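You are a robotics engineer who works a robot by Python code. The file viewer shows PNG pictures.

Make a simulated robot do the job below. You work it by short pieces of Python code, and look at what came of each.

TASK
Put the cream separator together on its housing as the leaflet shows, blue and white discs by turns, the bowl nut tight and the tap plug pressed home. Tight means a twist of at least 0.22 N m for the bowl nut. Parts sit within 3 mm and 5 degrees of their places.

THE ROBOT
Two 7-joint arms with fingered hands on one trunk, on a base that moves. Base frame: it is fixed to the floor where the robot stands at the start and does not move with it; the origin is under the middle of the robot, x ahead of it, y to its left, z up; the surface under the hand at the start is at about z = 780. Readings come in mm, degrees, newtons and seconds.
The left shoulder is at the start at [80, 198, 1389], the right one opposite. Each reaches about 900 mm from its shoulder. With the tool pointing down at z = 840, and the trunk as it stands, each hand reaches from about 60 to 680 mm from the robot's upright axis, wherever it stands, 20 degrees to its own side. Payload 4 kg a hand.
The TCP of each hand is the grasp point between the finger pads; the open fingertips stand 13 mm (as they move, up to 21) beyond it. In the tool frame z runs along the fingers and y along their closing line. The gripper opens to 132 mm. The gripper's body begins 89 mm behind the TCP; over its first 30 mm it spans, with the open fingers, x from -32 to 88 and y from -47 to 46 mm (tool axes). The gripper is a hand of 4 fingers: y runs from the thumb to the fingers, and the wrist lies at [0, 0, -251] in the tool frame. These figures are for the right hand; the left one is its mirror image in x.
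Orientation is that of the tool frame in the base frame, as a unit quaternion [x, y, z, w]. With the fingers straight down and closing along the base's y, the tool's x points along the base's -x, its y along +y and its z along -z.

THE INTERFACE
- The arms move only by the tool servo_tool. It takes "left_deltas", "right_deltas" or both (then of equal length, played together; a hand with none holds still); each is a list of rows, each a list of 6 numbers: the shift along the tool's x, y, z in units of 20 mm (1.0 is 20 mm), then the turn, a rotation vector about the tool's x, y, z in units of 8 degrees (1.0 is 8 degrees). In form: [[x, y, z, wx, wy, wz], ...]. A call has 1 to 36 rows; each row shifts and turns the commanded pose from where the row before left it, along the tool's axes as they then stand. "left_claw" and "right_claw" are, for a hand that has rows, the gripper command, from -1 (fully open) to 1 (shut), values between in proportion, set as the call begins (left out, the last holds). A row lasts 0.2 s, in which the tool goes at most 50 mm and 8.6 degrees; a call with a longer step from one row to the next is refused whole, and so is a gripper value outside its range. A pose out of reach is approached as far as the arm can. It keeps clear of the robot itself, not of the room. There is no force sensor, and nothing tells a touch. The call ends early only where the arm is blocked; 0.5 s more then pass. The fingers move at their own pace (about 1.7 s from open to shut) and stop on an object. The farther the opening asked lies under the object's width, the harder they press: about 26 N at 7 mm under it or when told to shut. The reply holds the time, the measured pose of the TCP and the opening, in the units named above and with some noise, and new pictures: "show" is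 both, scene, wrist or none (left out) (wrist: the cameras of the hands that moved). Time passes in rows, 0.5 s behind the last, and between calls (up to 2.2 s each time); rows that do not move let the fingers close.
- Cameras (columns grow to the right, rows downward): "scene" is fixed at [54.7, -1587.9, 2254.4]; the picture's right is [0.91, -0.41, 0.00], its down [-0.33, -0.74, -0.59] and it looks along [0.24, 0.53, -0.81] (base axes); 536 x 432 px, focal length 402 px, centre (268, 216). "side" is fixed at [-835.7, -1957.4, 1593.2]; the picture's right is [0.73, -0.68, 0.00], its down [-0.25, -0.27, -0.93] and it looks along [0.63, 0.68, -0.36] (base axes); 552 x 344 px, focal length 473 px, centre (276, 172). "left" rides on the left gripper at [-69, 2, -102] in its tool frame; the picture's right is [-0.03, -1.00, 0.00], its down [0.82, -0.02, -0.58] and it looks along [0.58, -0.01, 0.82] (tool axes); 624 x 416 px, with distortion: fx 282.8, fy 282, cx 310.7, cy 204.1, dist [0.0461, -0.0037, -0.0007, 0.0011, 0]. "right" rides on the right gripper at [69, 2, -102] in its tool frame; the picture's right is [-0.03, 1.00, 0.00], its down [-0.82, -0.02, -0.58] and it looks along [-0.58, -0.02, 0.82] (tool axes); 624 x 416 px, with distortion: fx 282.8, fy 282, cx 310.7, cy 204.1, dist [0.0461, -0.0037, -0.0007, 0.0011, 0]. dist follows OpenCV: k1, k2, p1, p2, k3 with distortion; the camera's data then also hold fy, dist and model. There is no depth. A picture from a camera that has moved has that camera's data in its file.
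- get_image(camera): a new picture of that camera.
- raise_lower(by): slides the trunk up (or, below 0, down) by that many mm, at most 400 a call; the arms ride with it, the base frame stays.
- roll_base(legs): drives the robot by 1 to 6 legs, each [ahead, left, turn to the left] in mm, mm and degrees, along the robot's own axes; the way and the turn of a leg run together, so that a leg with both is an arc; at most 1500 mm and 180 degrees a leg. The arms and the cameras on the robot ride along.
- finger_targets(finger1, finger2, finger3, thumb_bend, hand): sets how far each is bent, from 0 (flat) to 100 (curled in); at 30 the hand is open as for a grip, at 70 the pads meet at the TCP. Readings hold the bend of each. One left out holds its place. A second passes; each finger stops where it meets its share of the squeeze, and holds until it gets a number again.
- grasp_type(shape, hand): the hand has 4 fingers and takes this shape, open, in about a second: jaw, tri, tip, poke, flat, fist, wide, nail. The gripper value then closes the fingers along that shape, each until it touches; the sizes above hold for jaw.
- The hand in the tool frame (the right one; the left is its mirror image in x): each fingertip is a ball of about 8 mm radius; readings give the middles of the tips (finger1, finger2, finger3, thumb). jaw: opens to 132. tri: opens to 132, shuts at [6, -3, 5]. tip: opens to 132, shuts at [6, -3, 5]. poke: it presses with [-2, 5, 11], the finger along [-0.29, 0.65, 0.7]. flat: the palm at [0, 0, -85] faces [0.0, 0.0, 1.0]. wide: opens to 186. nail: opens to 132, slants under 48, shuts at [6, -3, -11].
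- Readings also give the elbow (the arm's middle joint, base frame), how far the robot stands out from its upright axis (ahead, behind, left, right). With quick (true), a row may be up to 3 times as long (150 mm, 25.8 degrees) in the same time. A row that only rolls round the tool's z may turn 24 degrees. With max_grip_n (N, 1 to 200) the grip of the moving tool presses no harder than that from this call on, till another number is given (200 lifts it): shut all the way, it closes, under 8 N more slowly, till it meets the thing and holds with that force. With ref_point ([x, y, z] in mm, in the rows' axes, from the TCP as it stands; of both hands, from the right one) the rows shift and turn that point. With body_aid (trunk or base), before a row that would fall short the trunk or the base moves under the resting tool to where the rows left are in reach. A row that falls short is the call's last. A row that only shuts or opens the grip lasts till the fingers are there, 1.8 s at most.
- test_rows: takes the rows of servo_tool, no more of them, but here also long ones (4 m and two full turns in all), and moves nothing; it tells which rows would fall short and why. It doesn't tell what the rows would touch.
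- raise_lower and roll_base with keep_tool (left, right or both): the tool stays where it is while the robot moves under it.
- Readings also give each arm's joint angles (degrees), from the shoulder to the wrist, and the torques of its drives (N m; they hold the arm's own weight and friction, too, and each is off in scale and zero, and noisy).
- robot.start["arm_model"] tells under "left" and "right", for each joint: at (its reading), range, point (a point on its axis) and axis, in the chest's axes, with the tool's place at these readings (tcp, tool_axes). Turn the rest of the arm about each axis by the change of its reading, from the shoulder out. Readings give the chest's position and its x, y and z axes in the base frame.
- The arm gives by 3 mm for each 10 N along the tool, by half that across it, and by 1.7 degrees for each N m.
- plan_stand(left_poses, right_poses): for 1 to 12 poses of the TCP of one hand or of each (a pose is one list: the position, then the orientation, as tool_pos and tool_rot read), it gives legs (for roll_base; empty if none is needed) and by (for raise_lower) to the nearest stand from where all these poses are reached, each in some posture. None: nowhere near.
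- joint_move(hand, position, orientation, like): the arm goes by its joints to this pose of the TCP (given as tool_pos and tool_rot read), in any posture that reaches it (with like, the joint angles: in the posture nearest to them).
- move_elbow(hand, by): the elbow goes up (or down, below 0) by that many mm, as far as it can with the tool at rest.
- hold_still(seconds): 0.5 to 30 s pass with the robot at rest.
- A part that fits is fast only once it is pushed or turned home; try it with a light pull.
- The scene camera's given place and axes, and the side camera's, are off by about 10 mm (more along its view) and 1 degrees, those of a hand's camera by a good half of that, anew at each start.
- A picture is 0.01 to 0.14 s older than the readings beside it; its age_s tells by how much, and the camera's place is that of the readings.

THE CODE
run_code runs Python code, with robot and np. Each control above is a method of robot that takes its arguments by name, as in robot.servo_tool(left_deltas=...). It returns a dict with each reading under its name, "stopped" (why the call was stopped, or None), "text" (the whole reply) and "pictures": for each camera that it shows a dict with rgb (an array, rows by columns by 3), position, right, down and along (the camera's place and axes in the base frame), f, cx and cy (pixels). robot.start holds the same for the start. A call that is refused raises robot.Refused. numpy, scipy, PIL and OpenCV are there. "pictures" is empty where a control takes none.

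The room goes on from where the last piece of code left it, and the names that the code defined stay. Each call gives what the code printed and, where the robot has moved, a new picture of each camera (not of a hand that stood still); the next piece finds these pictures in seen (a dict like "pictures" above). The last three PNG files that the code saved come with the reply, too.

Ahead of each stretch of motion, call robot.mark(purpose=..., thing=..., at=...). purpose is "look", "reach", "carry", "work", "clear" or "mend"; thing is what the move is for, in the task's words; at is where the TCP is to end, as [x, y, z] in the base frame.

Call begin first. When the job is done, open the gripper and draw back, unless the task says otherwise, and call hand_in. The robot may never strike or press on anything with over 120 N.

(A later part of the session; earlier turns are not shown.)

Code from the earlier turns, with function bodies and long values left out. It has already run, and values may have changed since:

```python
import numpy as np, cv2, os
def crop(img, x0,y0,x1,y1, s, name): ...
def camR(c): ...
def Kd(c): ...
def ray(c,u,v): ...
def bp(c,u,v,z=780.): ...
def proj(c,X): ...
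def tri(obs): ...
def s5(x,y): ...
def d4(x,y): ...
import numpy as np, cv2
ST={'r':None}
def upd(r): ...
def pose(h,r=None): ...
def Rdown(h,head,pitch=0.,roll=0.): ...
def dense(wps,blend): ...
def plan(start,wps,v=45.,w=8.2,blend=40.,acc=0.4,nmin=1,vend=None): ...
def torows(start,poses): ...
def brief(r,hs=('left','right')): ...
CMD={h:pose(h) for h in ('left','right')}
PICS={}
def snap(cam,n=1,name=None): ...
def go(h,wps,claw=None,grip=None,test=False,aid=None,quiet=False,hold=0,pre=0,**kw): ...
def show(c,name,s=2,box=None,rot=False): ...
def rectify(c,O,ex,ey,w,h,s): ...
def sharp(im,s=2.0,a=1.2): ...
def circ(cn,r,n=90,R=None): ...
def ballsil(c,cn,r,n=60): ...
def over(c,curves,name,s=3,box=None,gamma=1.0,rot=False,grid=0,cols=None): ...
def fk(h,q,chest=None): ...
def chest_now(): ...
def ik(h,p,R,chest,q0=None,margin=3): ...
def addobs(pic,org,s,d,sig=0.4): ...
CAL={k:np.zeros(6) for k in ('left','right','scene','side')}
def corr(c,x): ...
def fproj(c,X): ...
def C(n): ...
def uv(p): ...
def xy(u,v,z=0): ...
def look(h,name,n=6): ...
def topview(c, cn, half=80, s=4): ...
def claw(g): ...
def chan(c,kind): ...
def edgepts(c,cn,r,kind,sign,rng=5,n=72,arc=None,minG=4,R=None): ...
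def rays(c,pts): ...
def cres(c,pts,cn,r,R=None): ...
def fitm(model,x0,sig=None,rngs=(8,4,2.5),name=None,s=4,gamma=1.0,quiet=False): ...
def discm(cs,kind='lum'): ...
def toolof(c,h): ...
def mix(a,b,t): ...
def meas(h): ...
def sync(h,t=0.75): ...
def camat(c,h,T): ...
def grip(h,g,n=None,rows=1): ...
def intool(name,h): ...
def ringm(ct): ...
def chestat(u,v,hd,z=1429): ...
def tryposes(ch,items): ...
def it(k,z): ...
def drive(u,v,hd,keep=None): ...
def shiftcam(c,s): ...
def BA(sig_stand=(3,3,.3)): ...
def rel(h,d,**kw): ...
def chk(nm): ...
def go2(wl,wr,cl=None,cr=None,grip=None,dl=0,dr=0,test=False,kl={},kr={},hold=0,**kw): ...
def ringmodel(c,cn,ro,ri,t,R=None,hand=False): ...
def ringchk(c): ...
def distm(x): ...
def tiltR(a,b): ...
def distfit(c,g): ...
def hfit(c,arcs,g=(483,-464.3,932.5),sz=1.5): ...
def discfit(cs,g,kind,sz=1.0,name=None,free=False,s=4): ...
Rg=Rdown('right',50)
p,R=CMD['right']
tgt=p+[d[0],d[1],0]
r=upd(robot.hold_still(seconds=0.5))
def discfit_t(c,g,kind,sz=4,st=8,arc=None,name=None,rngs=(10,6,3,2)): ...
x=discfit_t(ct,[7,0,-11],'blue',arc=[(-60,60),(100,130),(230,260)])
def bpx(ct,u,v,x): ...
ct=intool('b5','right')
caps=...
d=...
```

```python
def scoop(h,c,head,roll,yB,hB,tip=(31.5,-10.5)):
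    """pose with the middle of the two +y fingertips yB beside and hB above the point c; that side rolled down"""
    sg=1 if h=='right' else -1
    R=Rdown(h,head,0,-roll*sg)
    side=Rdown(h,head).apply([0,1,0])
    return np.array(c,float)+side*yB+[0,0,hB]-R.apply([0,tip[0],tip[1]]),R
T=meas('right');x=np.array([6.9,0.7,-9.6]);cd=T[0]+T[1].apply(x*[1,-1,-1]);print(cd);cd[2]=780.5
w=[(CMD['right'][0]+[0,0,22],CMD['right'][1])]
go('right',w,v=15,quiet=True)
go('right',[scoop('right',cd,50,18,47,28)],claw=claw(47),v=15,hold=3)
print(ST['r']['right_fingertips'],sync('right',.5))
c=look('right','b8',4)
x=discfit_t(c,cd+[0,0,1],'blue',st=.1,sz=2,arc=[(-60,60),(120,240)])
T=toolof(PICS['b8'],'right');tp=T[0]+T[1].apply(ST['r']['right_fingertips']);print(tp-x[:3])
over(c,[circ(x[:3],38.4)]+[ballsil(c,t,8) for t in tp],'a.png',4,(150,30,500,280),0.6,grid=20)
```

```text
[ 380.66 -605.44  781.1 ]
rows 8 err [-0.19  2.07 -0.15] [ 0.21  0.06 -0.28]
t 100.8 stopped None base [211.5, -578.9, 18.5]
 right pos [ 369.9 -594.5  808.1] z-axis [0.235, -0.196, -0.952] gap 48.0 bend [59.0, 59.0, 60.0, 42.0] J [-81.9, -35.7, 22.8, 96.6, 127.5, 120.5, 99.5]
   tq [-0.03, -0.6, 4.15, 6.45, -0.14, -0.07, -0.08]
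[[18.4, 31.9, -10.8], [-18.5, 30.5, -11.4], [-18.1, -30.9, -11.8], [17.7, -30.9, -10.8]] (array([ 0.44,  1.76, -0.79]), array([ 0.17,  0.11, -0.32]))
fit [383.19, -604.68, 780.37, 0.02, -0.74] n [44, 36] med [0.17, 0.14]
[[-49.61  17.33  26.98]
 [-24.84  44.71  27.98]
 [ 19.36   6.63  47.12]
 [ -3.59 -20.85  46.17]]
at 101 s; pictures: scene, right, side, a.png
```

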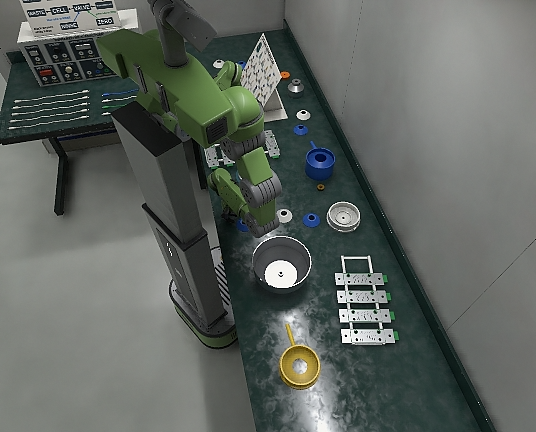

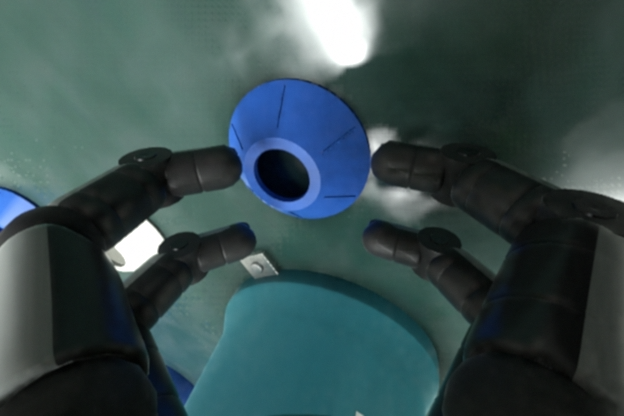

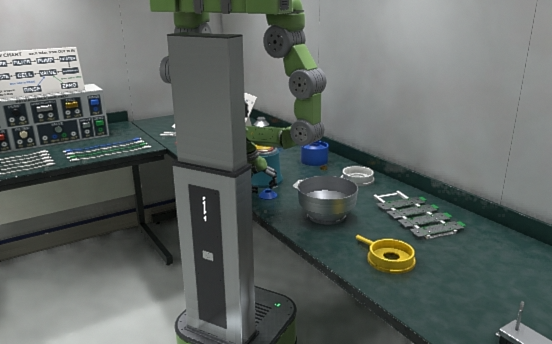

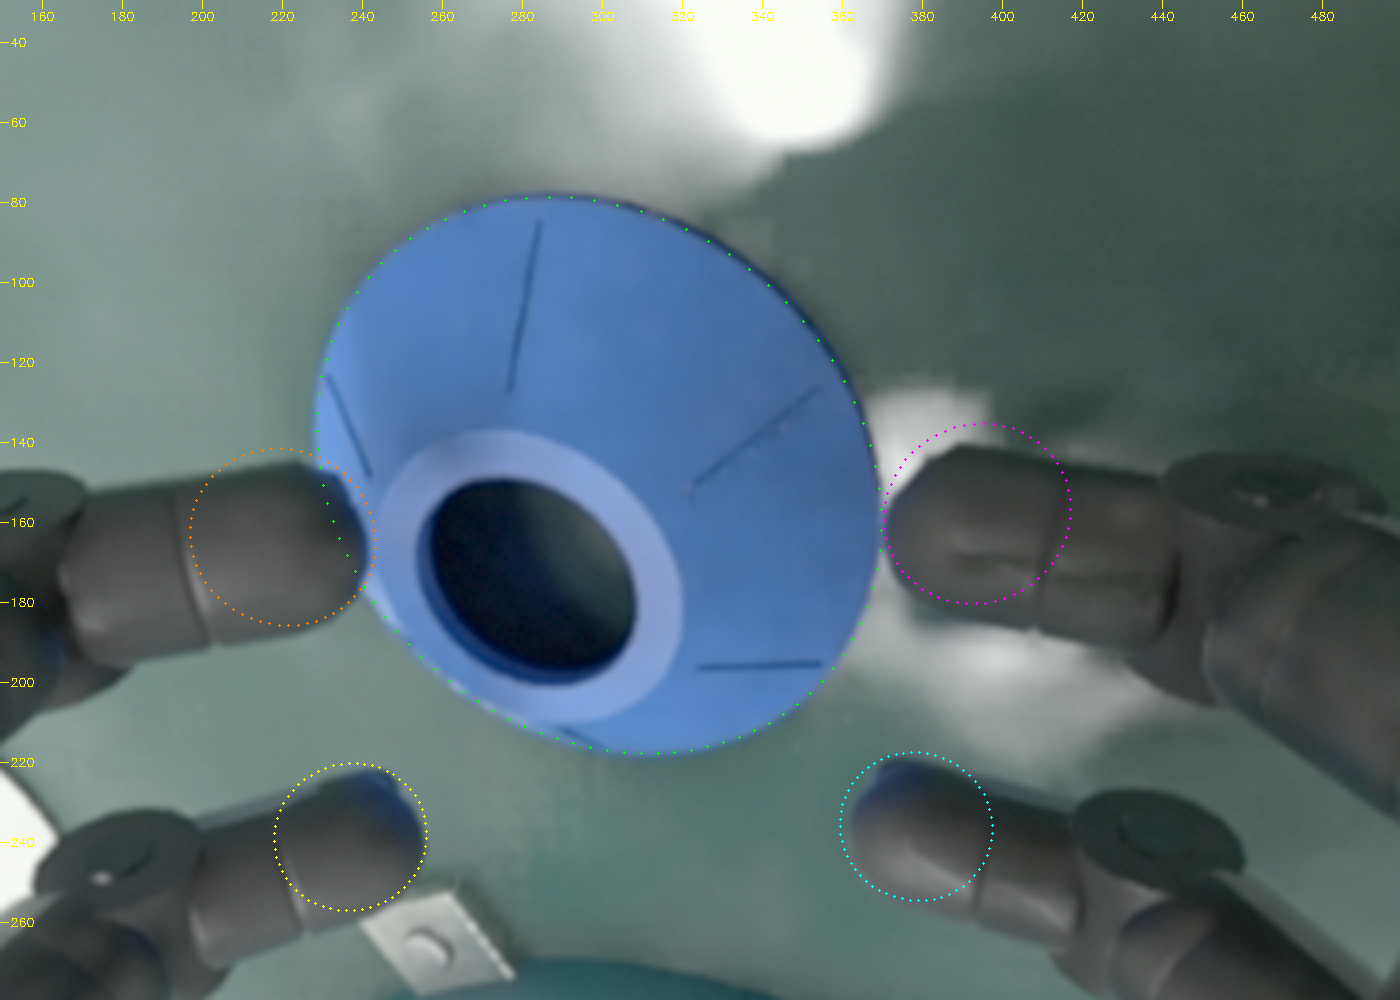

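```python
CMD['right']=mix(CMD['right'],T,.5)
cd=np.array([383.2,-604.7,780.0]);tip=(31.2,-11.1)
w=[scoop('right',cd,50,18,46,12,tip)+(8,),scoop('right',cd,50,18,45.5,6.5,tip)+(4,),scoop('right',cd,50,16,39,6.5,tip)+(3,)]
go('right',w,v=8,w=2,blend=1.5,hold=1)
print(ST['r']['right_fingertips'])
def dchk(nm,g,kind='blue',h='right',st=6,box=(150,30,500,280),arc=[(-60,60),(150,210)]):
    c=look(h,nm,3)
    x=discfit_t(c,g,kind,st=st,sz=4,arc=arc)
    T=toolof(PICS[nm],h);tp=T[0]+T[1].apply(ST['r'][h+'_fingertips']);d=tp-x[:3]
    print('tips radial',np.hypot(d[:,0],d[:,1]),'height',d[:,2],'TCP',T[0])
    over(c,[circ(x[:3],38.4,90,tiltR(*x[3:]))]+[ballsil(c,t,8) for t in tp],'a.png',4,box,0.6,grid=20)
    return x
x=dchk('b9',cd+[0,0,.5])
```

```text
rows 9 err [-2.84  1.38  5.17] [-0.6  -0.56 -0.04]
t 103.1 stopped None base [211.4, -578.9, 18.5]
 right pos [ 375.8 -599.5  789.6] z-axis [0.22, -0.187, -0.957] gap 46.5 bend [59.0, 59.0, 60.0, 45.0] J [-79.0, -34.9, 20.0, 95.4, 131.4, 114.0, 100.6]
   tq [-0.48, -2.91, 0.48, 2.96, -0.39, -0.52, -0.11]
[[18.4, 31.9, -10.8], [-18.5, 30.5, -11.4], [-18.1, -30.9, -11.8], [18.2, -29.3, -12.7]]
fit [384.17, -604.62, 780.75, -0.14, -1.77] n [33, 36] med [0.17, 0.27]
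tips radial [45.83 44.9  25.51 24.1 ] height [ 8.36  9.22 27.37 27.89] TCP [ 377.84 -599.15  787.94]
at 103 s; pictures: scene, right, side, a.png
```

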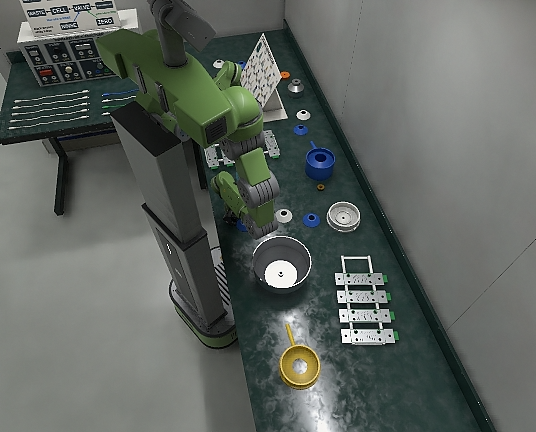

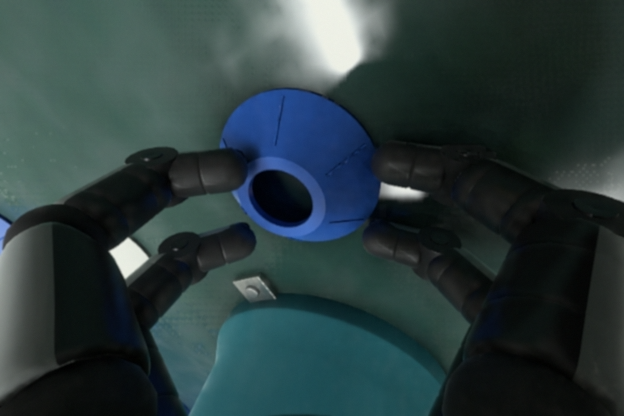

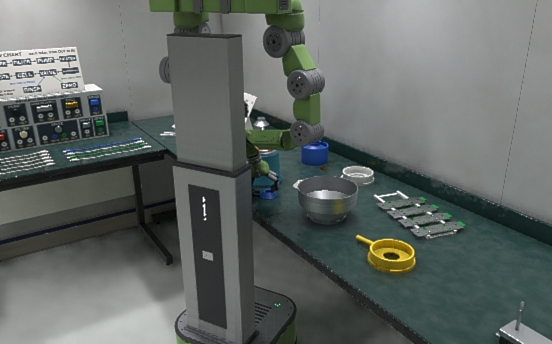

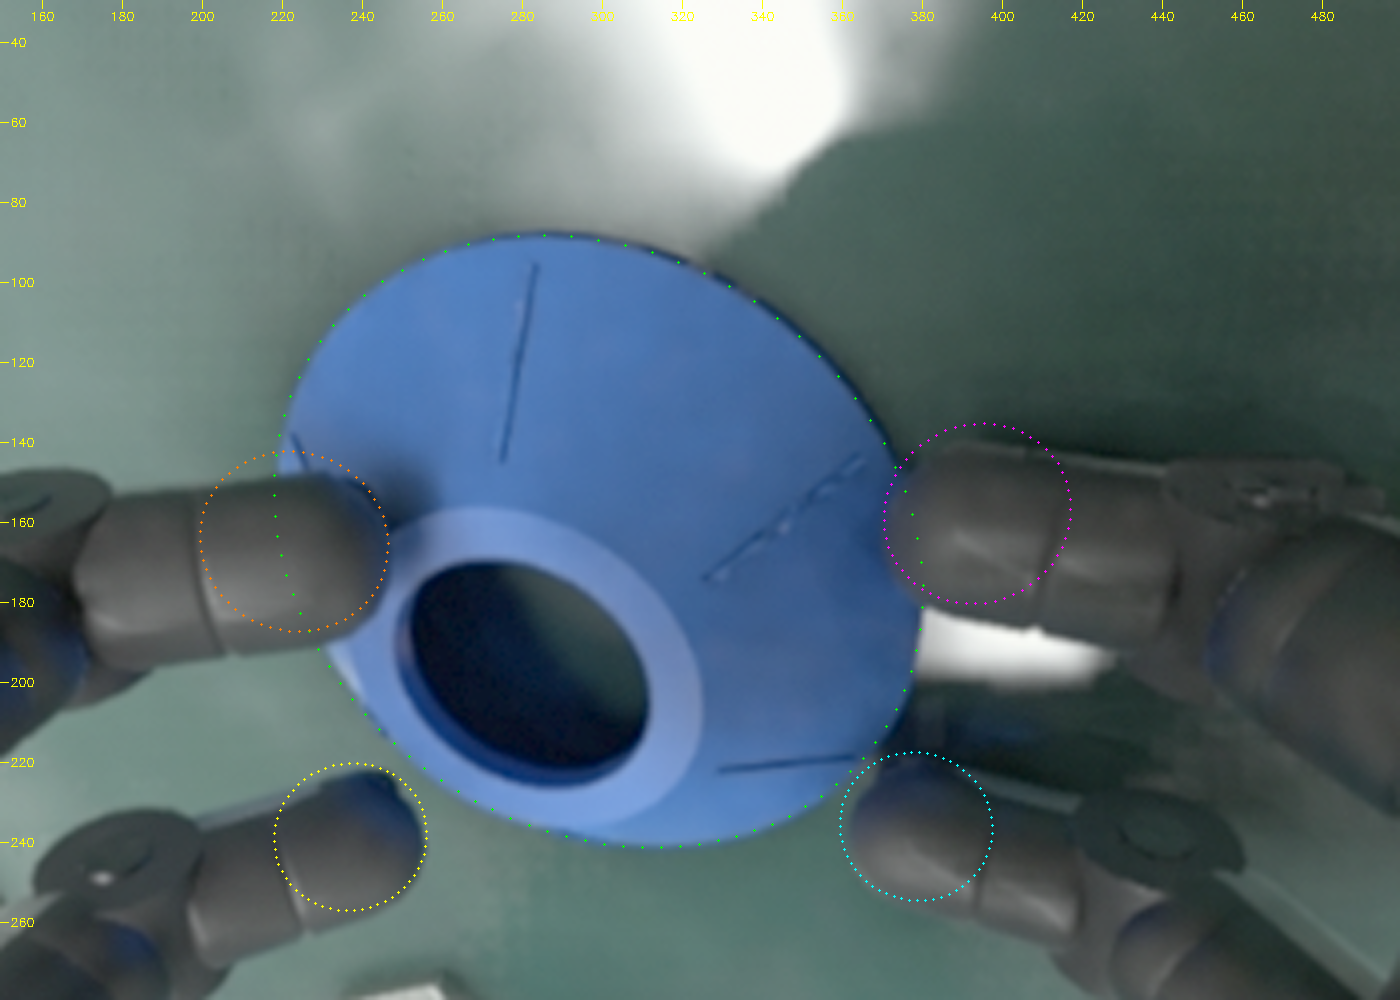

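```python
w=[scoop('right',cd,50,12,37.5,9.0,tip)]
go('right',w,v=2,w=1.5,hold=1)
print(ST['r']['right_fingertips'])
x=dchk('b10',x[:3])
os.replace('a.png','b.png')
r=grip('right',0,6,rows=2)
x=dchk('b11',x[:3])
```

```text
rows 6 err [-0.92  1.2   4.77] [-0.1  -0.41  0.  ]
t 104.8 stopped None base [211.5, -578.9, 18.5]
 right pos [ 378.7 -600.5  789.4] z-axis [0.166, -0.135, -0.977] gap 45.7 bend [62.0, 63.0, 62.0, 43.0] J [-74.5, -37.4, 19.0, 98.7, 136.6, 107.7, 99.5]
   tq [-0.49, -2.07, 2.57, 5.42, 0.27, -0.25, -0.05]
[[17.8, 28.0, -11.6], [-18.2, 27.8, -12.2], [-17.5, -27.9, -12.0], [17.7, -32.1, -8.5]]
fit [384.8, -604.61, 782.23, 0.18, -1.17] n [31, 36] med [0.17, 0.17]
tips radial [40.46 39.48 24.9  30.31] height [11.86 12.51 24.09 21.54] TCP [ 379.51 -601.75  788.69]
t 105.5 stopped None base [211.5, -578.9, 18.5]
 right pos [ 378.7 -600.7  789.1] z-axis [0.163, -0.137, -0.977] gap 46.1 bend [62.0, 63.0, 62.0, 43.0] J [-74.4, -37.3, 19.0, 98.6, 136.6, 107.7, 99.4]
   tq [-0.72, -2.17, 2.12, 5.36, 0.28, -0.22, 0.07]
   tips [[17.9, 29.7, -11.7], [-17.7, 28.7, -11.6], [-18.2, -28.5, -11.9], [17.7, -32.3, -10.5]]
fit [384.79, -604.55, 782.32, 0.22, -1.16] n [31, 36] med [0.14, 0.19]
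tips radial [41.91 39.78 25.86 30.31] height [11.38 11.48 23.88 23.32] TCP [ 379.54 -601.87  788.54]
at 106 s; pictures: scene, right, side, b.png, a.png
```

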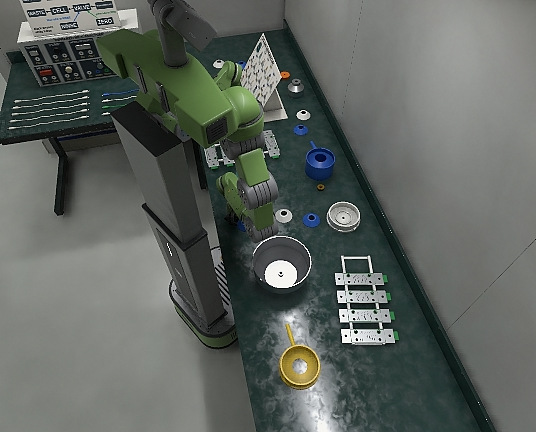

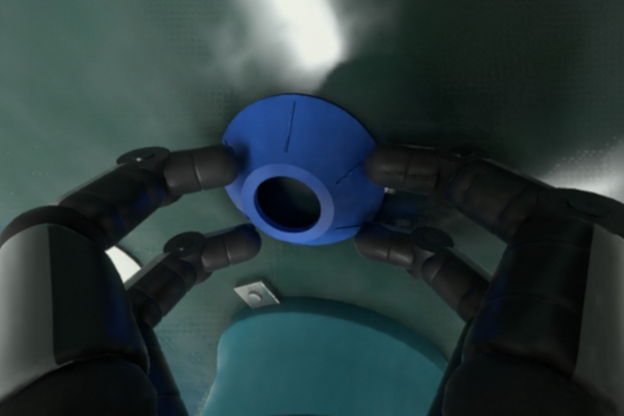

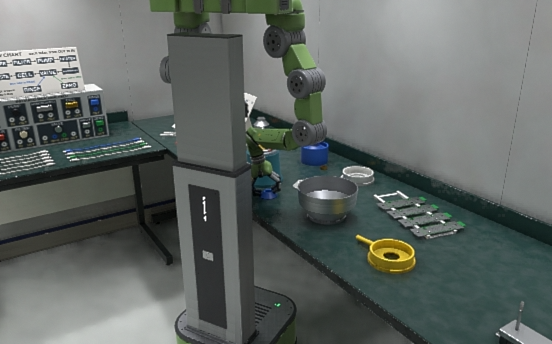

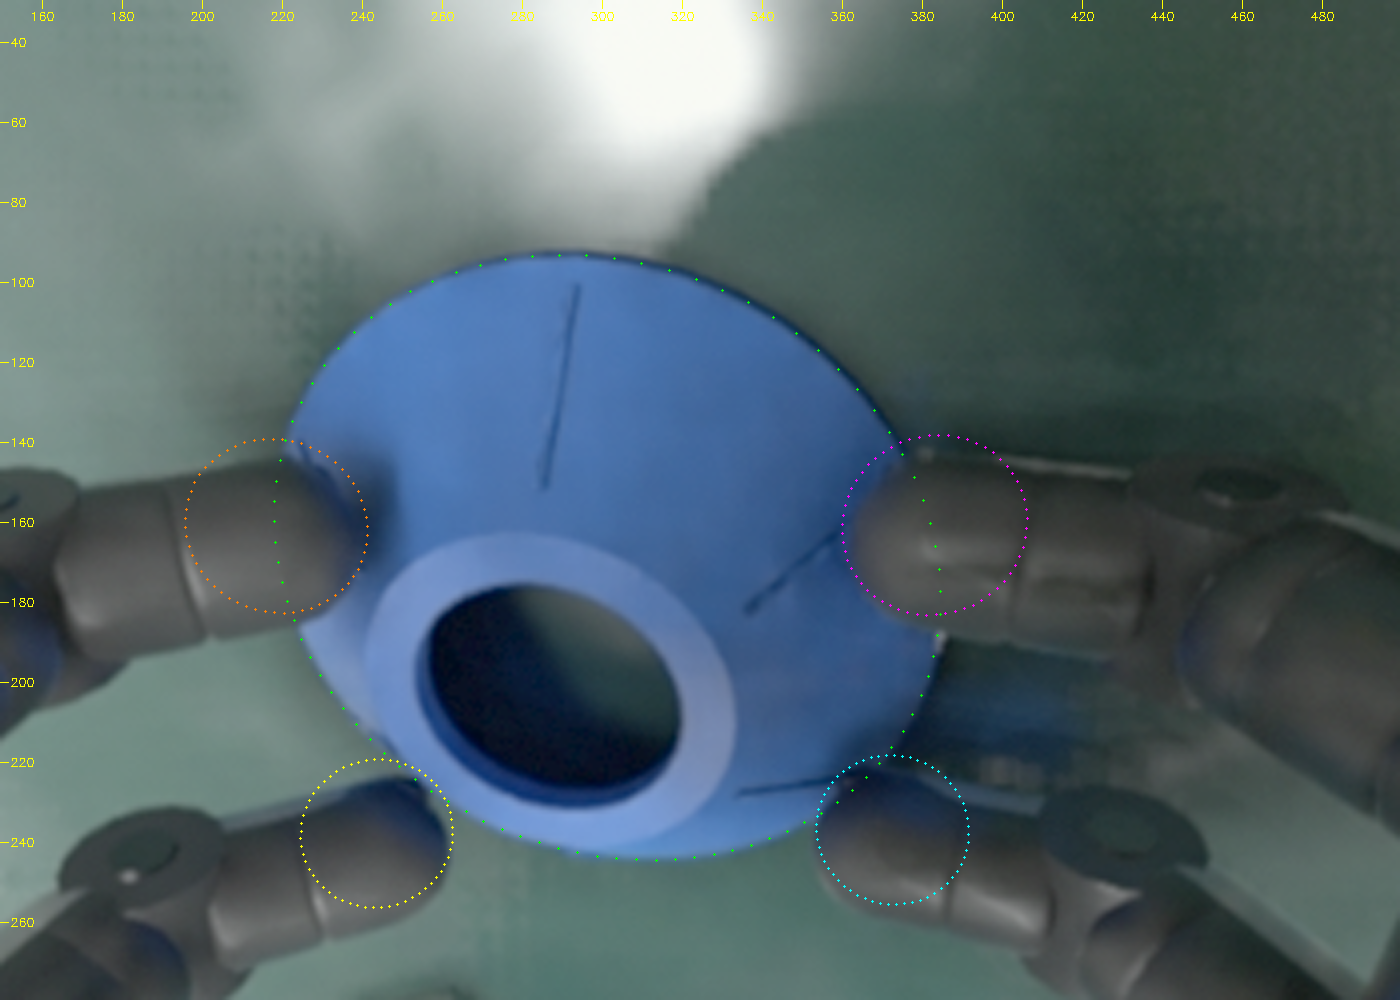

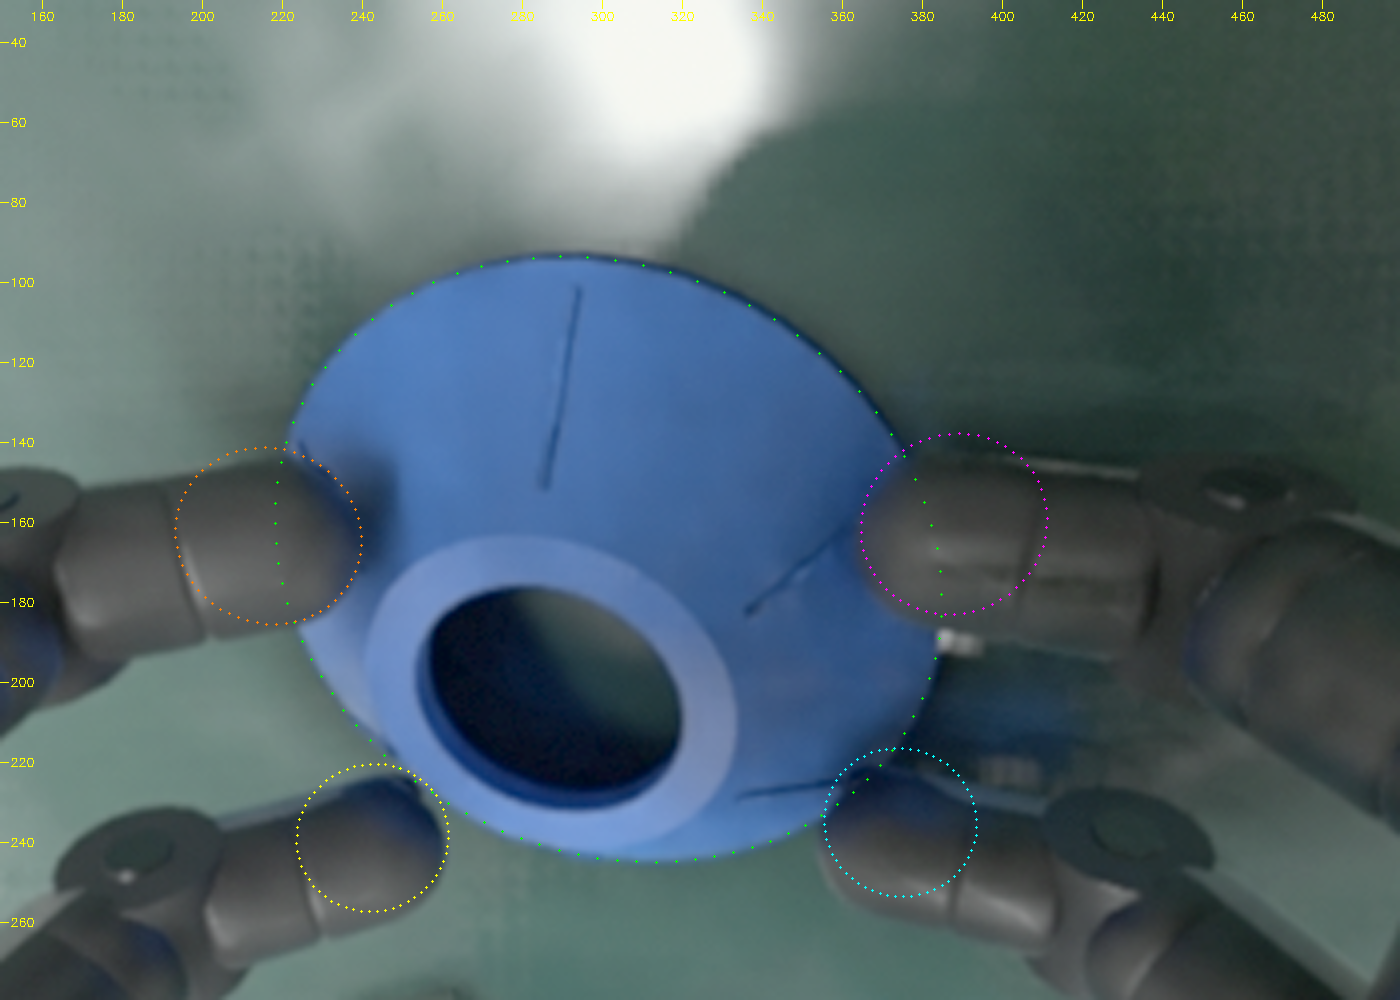

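```python
sync('right',1.0)
cd=np.array([384.8,-604.5,780.5])
go('right',[scoop('right',cd,50,14,42,17,tip),scoop('right',cd,50,16,46,16,tip)],v=6,w=2,claw=claw(48),hold=2,blend=2)
print(ST['r']['right_fingertips'],sync('right',.8))
x=dchk('b12',cd+[0,0,1])
os.replace('a.png','b.png')
CMD['right']=toolof(PICS['b12'],'right');cd=x[:3]-[0,0,1.0]
w=[scoop('right',cd,50,16,45,7.3,tip)+(4,),scoop('right',cd,50,15,39.5,7.3,tip)+(2.5,),scoop('right',cd,50,12.5,38.5,7.3,tip)+(2,)]
go('right',w,v=5,w=1.5,blend=1,hold=1)
print(ST['r']['right_fingertips'])
x=dchk('b13',x[:3])
```

```text
rows 7 err [-0.58 -1.22 -2.13] [0.07 0.14 0.07]
t 107.0 stopped None base [211.5, -578.9, 18.5]
 right pos [ 374.3 -597.4  792.3] z-axis [0.209, -0.176, -0.962] gap 48.4 bend [60.0, 59.0, 59.0, 41.0] J [-79.1, -35.2, 20.2, 96.2, 131.9, 113.7, 100.7]
   tq [-0.04, -0.21, 4.48, 6.87, -0.14, -0.07, -0.13]
[[17.9, 31.3, -10.7], [-18.2, 32.8, -10.8], [-17.5, -30.4, -11.7], [18.1, -32.1, -11.1]] (array([-0.49, -0.92, -2.98]), array([0.04, 0.18, 0.12]))
fit [383.95, -604.27, 781.1, 0.01, -1.42] n [36, 36] med [0.15, 0.22]
tips radial [48.63 49.87 22.19 24.24] height [11.29 10.9  29.   28.96] TCP [ 374.48 -596.8   790.59]
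rows 9 err [-0.63  1.34  6.38] [-0.74 -0.39 -0.36]
t 108.9 stopped None base [211.5, -578.9, 18.5]
 right pos [ 379.  -599.3  789.7] z-axis [0.171, -0.153, -0.973] gap 47.1 bend [60.0, 59.0, 59.0, 43.0] J [-74.8, -36.4, 19.6, 97.7, 135.2, 109.9, 98.8]
   tq [-0.29, -3.0, 0.44, 2.56, 0.29, -0.58, -0.09]
[[17.9, 31.3, -10.7], [-18.2, 32.8, -10.8], [-17.5, -30.4, -11.7], [18.1, -30.2, -13.2]]
fit [386.23, -604.93, 780.38, -0.13, -1.24] n [34, 36] med [0.16, 0.28]
tips radial [46.32 47.67 24.45 24.63] height [11.83 11.35 26.77 28.41] TCP [ 378.68 -598.79  788.88]
at 109 s; pictures: scene, right, side, b.png, a.png
```

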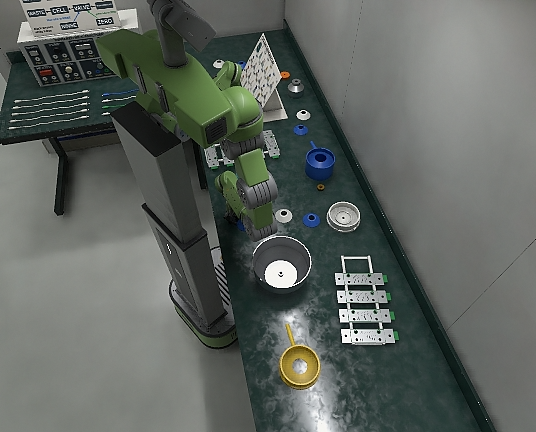

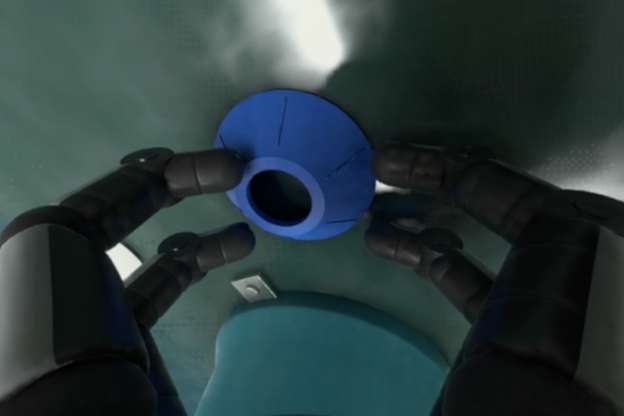

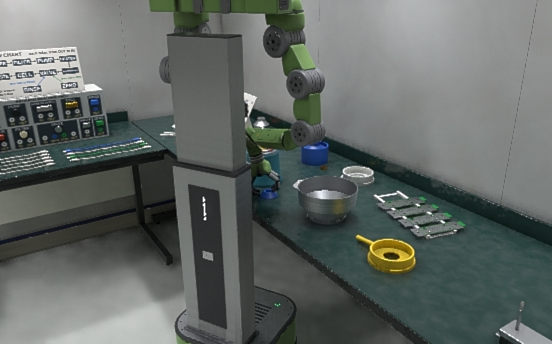

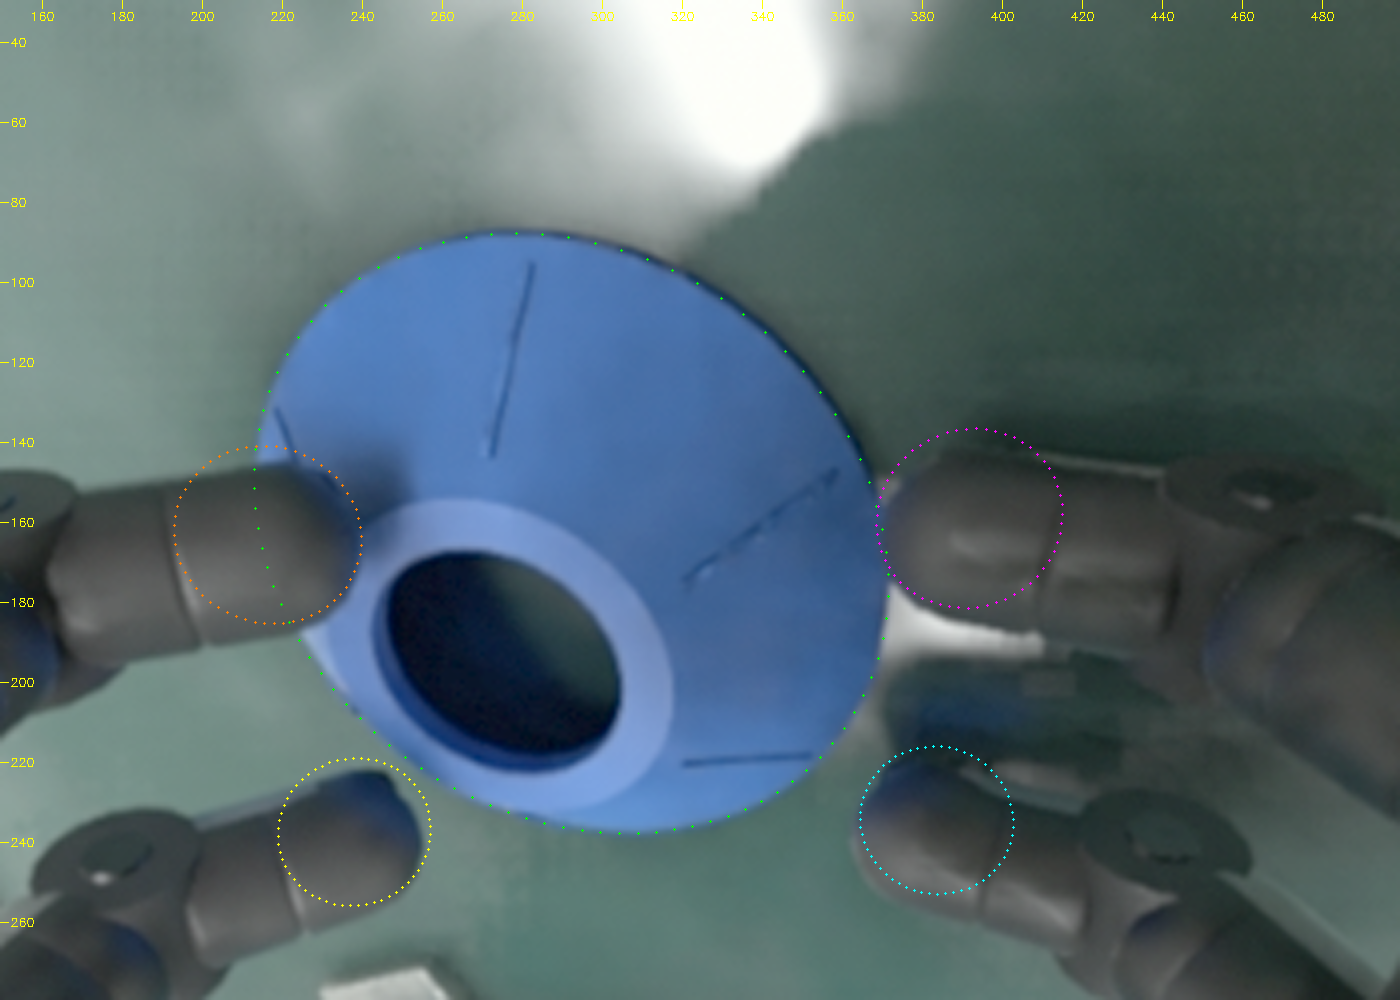

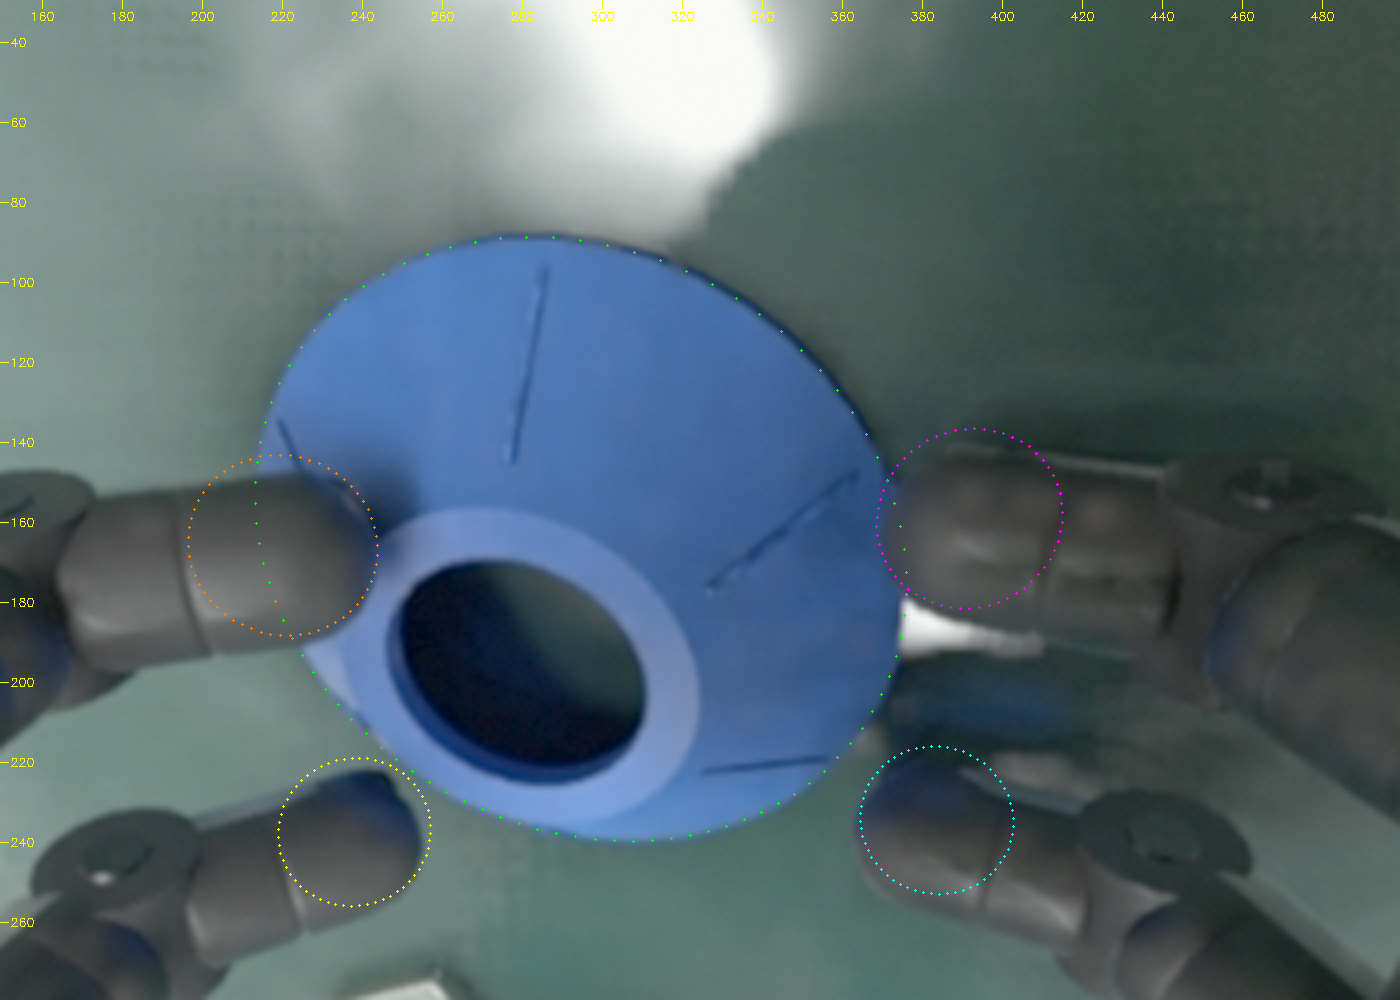

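```python
sync('right',1.0);cd=np.array([386.2,-604.9,780.5]);p,R=CMD['right']
go('right',[(p+[0,0,14],R),(cd+[0,0,33],Rg)],v=10,w=5,blend=5,quiet=True)
r=grip('right',62,10,rows=2)
print(sync('right',.8))
x=dchk('b14',cd+[0,0,.5],st=.1,arc=None,box=(120,30,500,280))
```

```text
t 111.9 stopped None base [211.5, -578.9, 18.5]
 right pos [ 387.3 -608.1  808.4] z-axis [-0.001, 0.013, -1.0] gap 61.9 bend [52.0, 52.0, 52.0, 40.0] J [-54.3, -44.8, 18.8, 107.7, 150.7, 97.3, 83.1]
   tq [-0.6, -2.77, 3.29, 7.1, 0.03, -0.05, -0.01]
   tips [[18.4, 38.9, -1.5], [-18.3, 39.2, -0.4], [-18.2, -39.9, -2.5], [17.9, -39.3, -2.3]]
(array([ 0.88, -3.04, -6.05]), array([0.65, 0.12, 0.1 ]))
fit [387.74, -605.01, 780.59, 0.08, -0.03] n [71, 32] med [0.07, 0.92]
tips radial [43.28 41.17 43.84 45.36] height [27.63 26.75 28.18 27.77] TCP [ 386.85 -607.78  806.5 ]
at 112 s; pictures: scene, right, side, a.png
```

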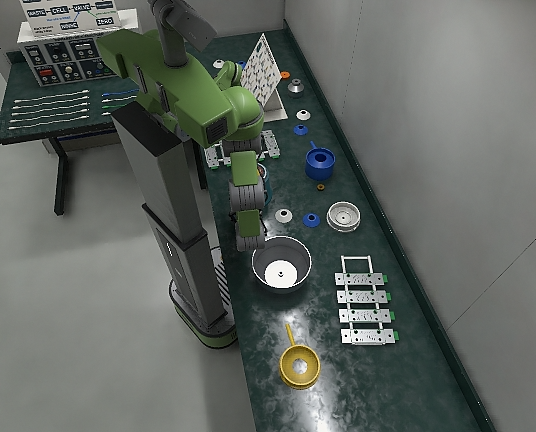

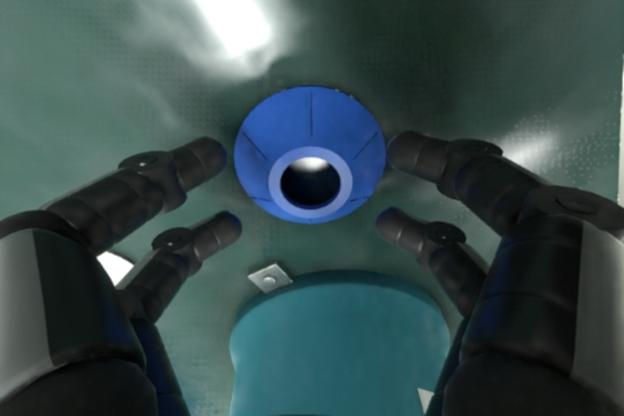

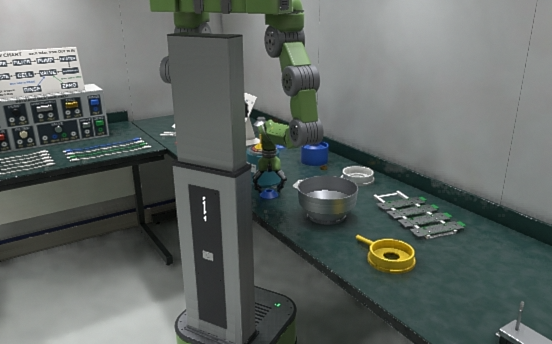

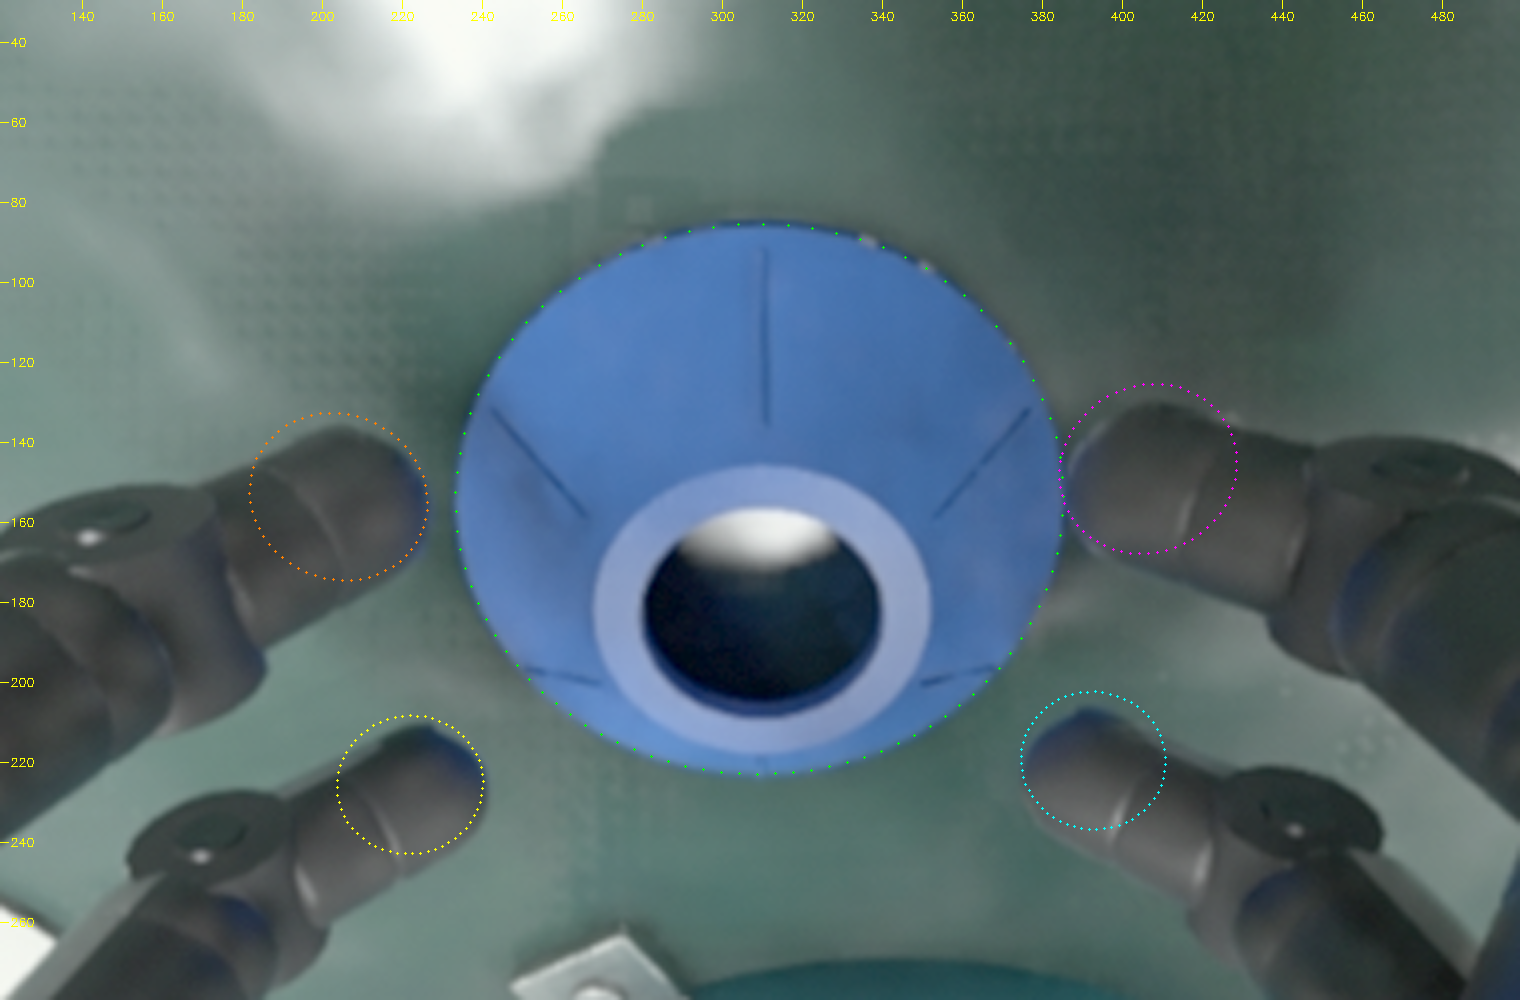

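```python
CAL['right'][1]-=1.0
sync('right',.8)
c=C('b14');x=discfit_t(c,x[:3],'blue',st=.1);T=toolof(PICS['b14'],'right');d=x[:3]-T[0];print(d)
p=CMD['right'][0]
tgt=p+[d[0],d[1],-21]
go('right',[(tgt+[0,0,14],Rg,6),(tgt,Rg,5)],v=6,blend=2,hold=1)
print(ST['r']['right_fingertips'])
x=dchk('b15',x[:3],st=.1,box=(120,30,500,280));os.replace('a.png','b.png')
rows=[[0,0,dz/20,0,0,0] for dz in (1.5,1.5,1.5,1.0,0,0)]
CMD['right']=(CMD['right'][0]+CMD['right'][1].apply([0,0,5.5]),CMD['right'][1])
r=upd(robot.servo_tool(right_deltas=rows,right_claw=1.0,max_grip_n=9));brief(r,('right',));print(r['right_fingertips'],pose('right')[0]-CMD['right'][0])
x=dchk('b16',x[:3],box=(120,30,500,280))
```

```text
fit [387.2, -605.61, 780.01, 0.08, -0.03] n [71, 32] med [0.07, 0.92]
[  0.35   2.16 -26.49]
rows 8 err [0.01 1.65 1.81] [0.32 0.4  0.16]
t 113.6 stopped None base [211.5, -578.9, 18.5]
 right pos [ 387.4 -604.   788.5] z-axis [-0.007, 0.006, -1.0] gap 61.9 bend [52.0, 52.0, 52.0, 40.0] J [-54.5, -42.0, 17.2, 103.9, 152.0, 94.5, 84.4]
   tq [-0.97, -3.46, 2.58, 5.83, 0.19, -0.05, 0.02]
[[18.4, 38.9, -1.5], [-18.3, 39.2, -0.4], [-18.2, -39.9, -2.5], [17.4, -38.9, -1.7]]
fit [388.28, -606.21, 779.95, 0.74, -0.05] n [36, 36] med [0.11, 0.4]
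tips radial [43.34 44.23 43.56 41.66] height [8.49 7.33 8.76 8.03] TCP [ 388.24 -605.15  786.58]
t 114.9 stopped None base [211.5, -579.0, 18.5]
 right pos [ 387.2 -603.2  787.2] z-axis [-0.004, 0.0, -1.0] gap 54.1 bend [56.0, 57.0, 56.0, 40.0] J [-54.9, -41.6, 17.0, 103.4, 151.9, 94.3, 85.1]
   tq [0.07, -2.77, 1.46, 4.42, 0.28, -0.65, -0.09]
[[18.3, 35.1, -6.3], [-17.9, 34.0, -7.0], [-17.6, -34.9, -7.3], [18.1, -36.9, -3.5]] [-0.19  2.45  6.01]
fit [386.65, -606.0, 780.26, 0.53, -0.54] n [35, 36] med [0.08, 0.53]
tips radial [39.93 39.06 38.74 40.45] height [11.34 12.   11.98  8.21] TCP [ 386.41 -605.38  785.12]
at 115 s; pictures: scene, right, side, b.png, a.png
```

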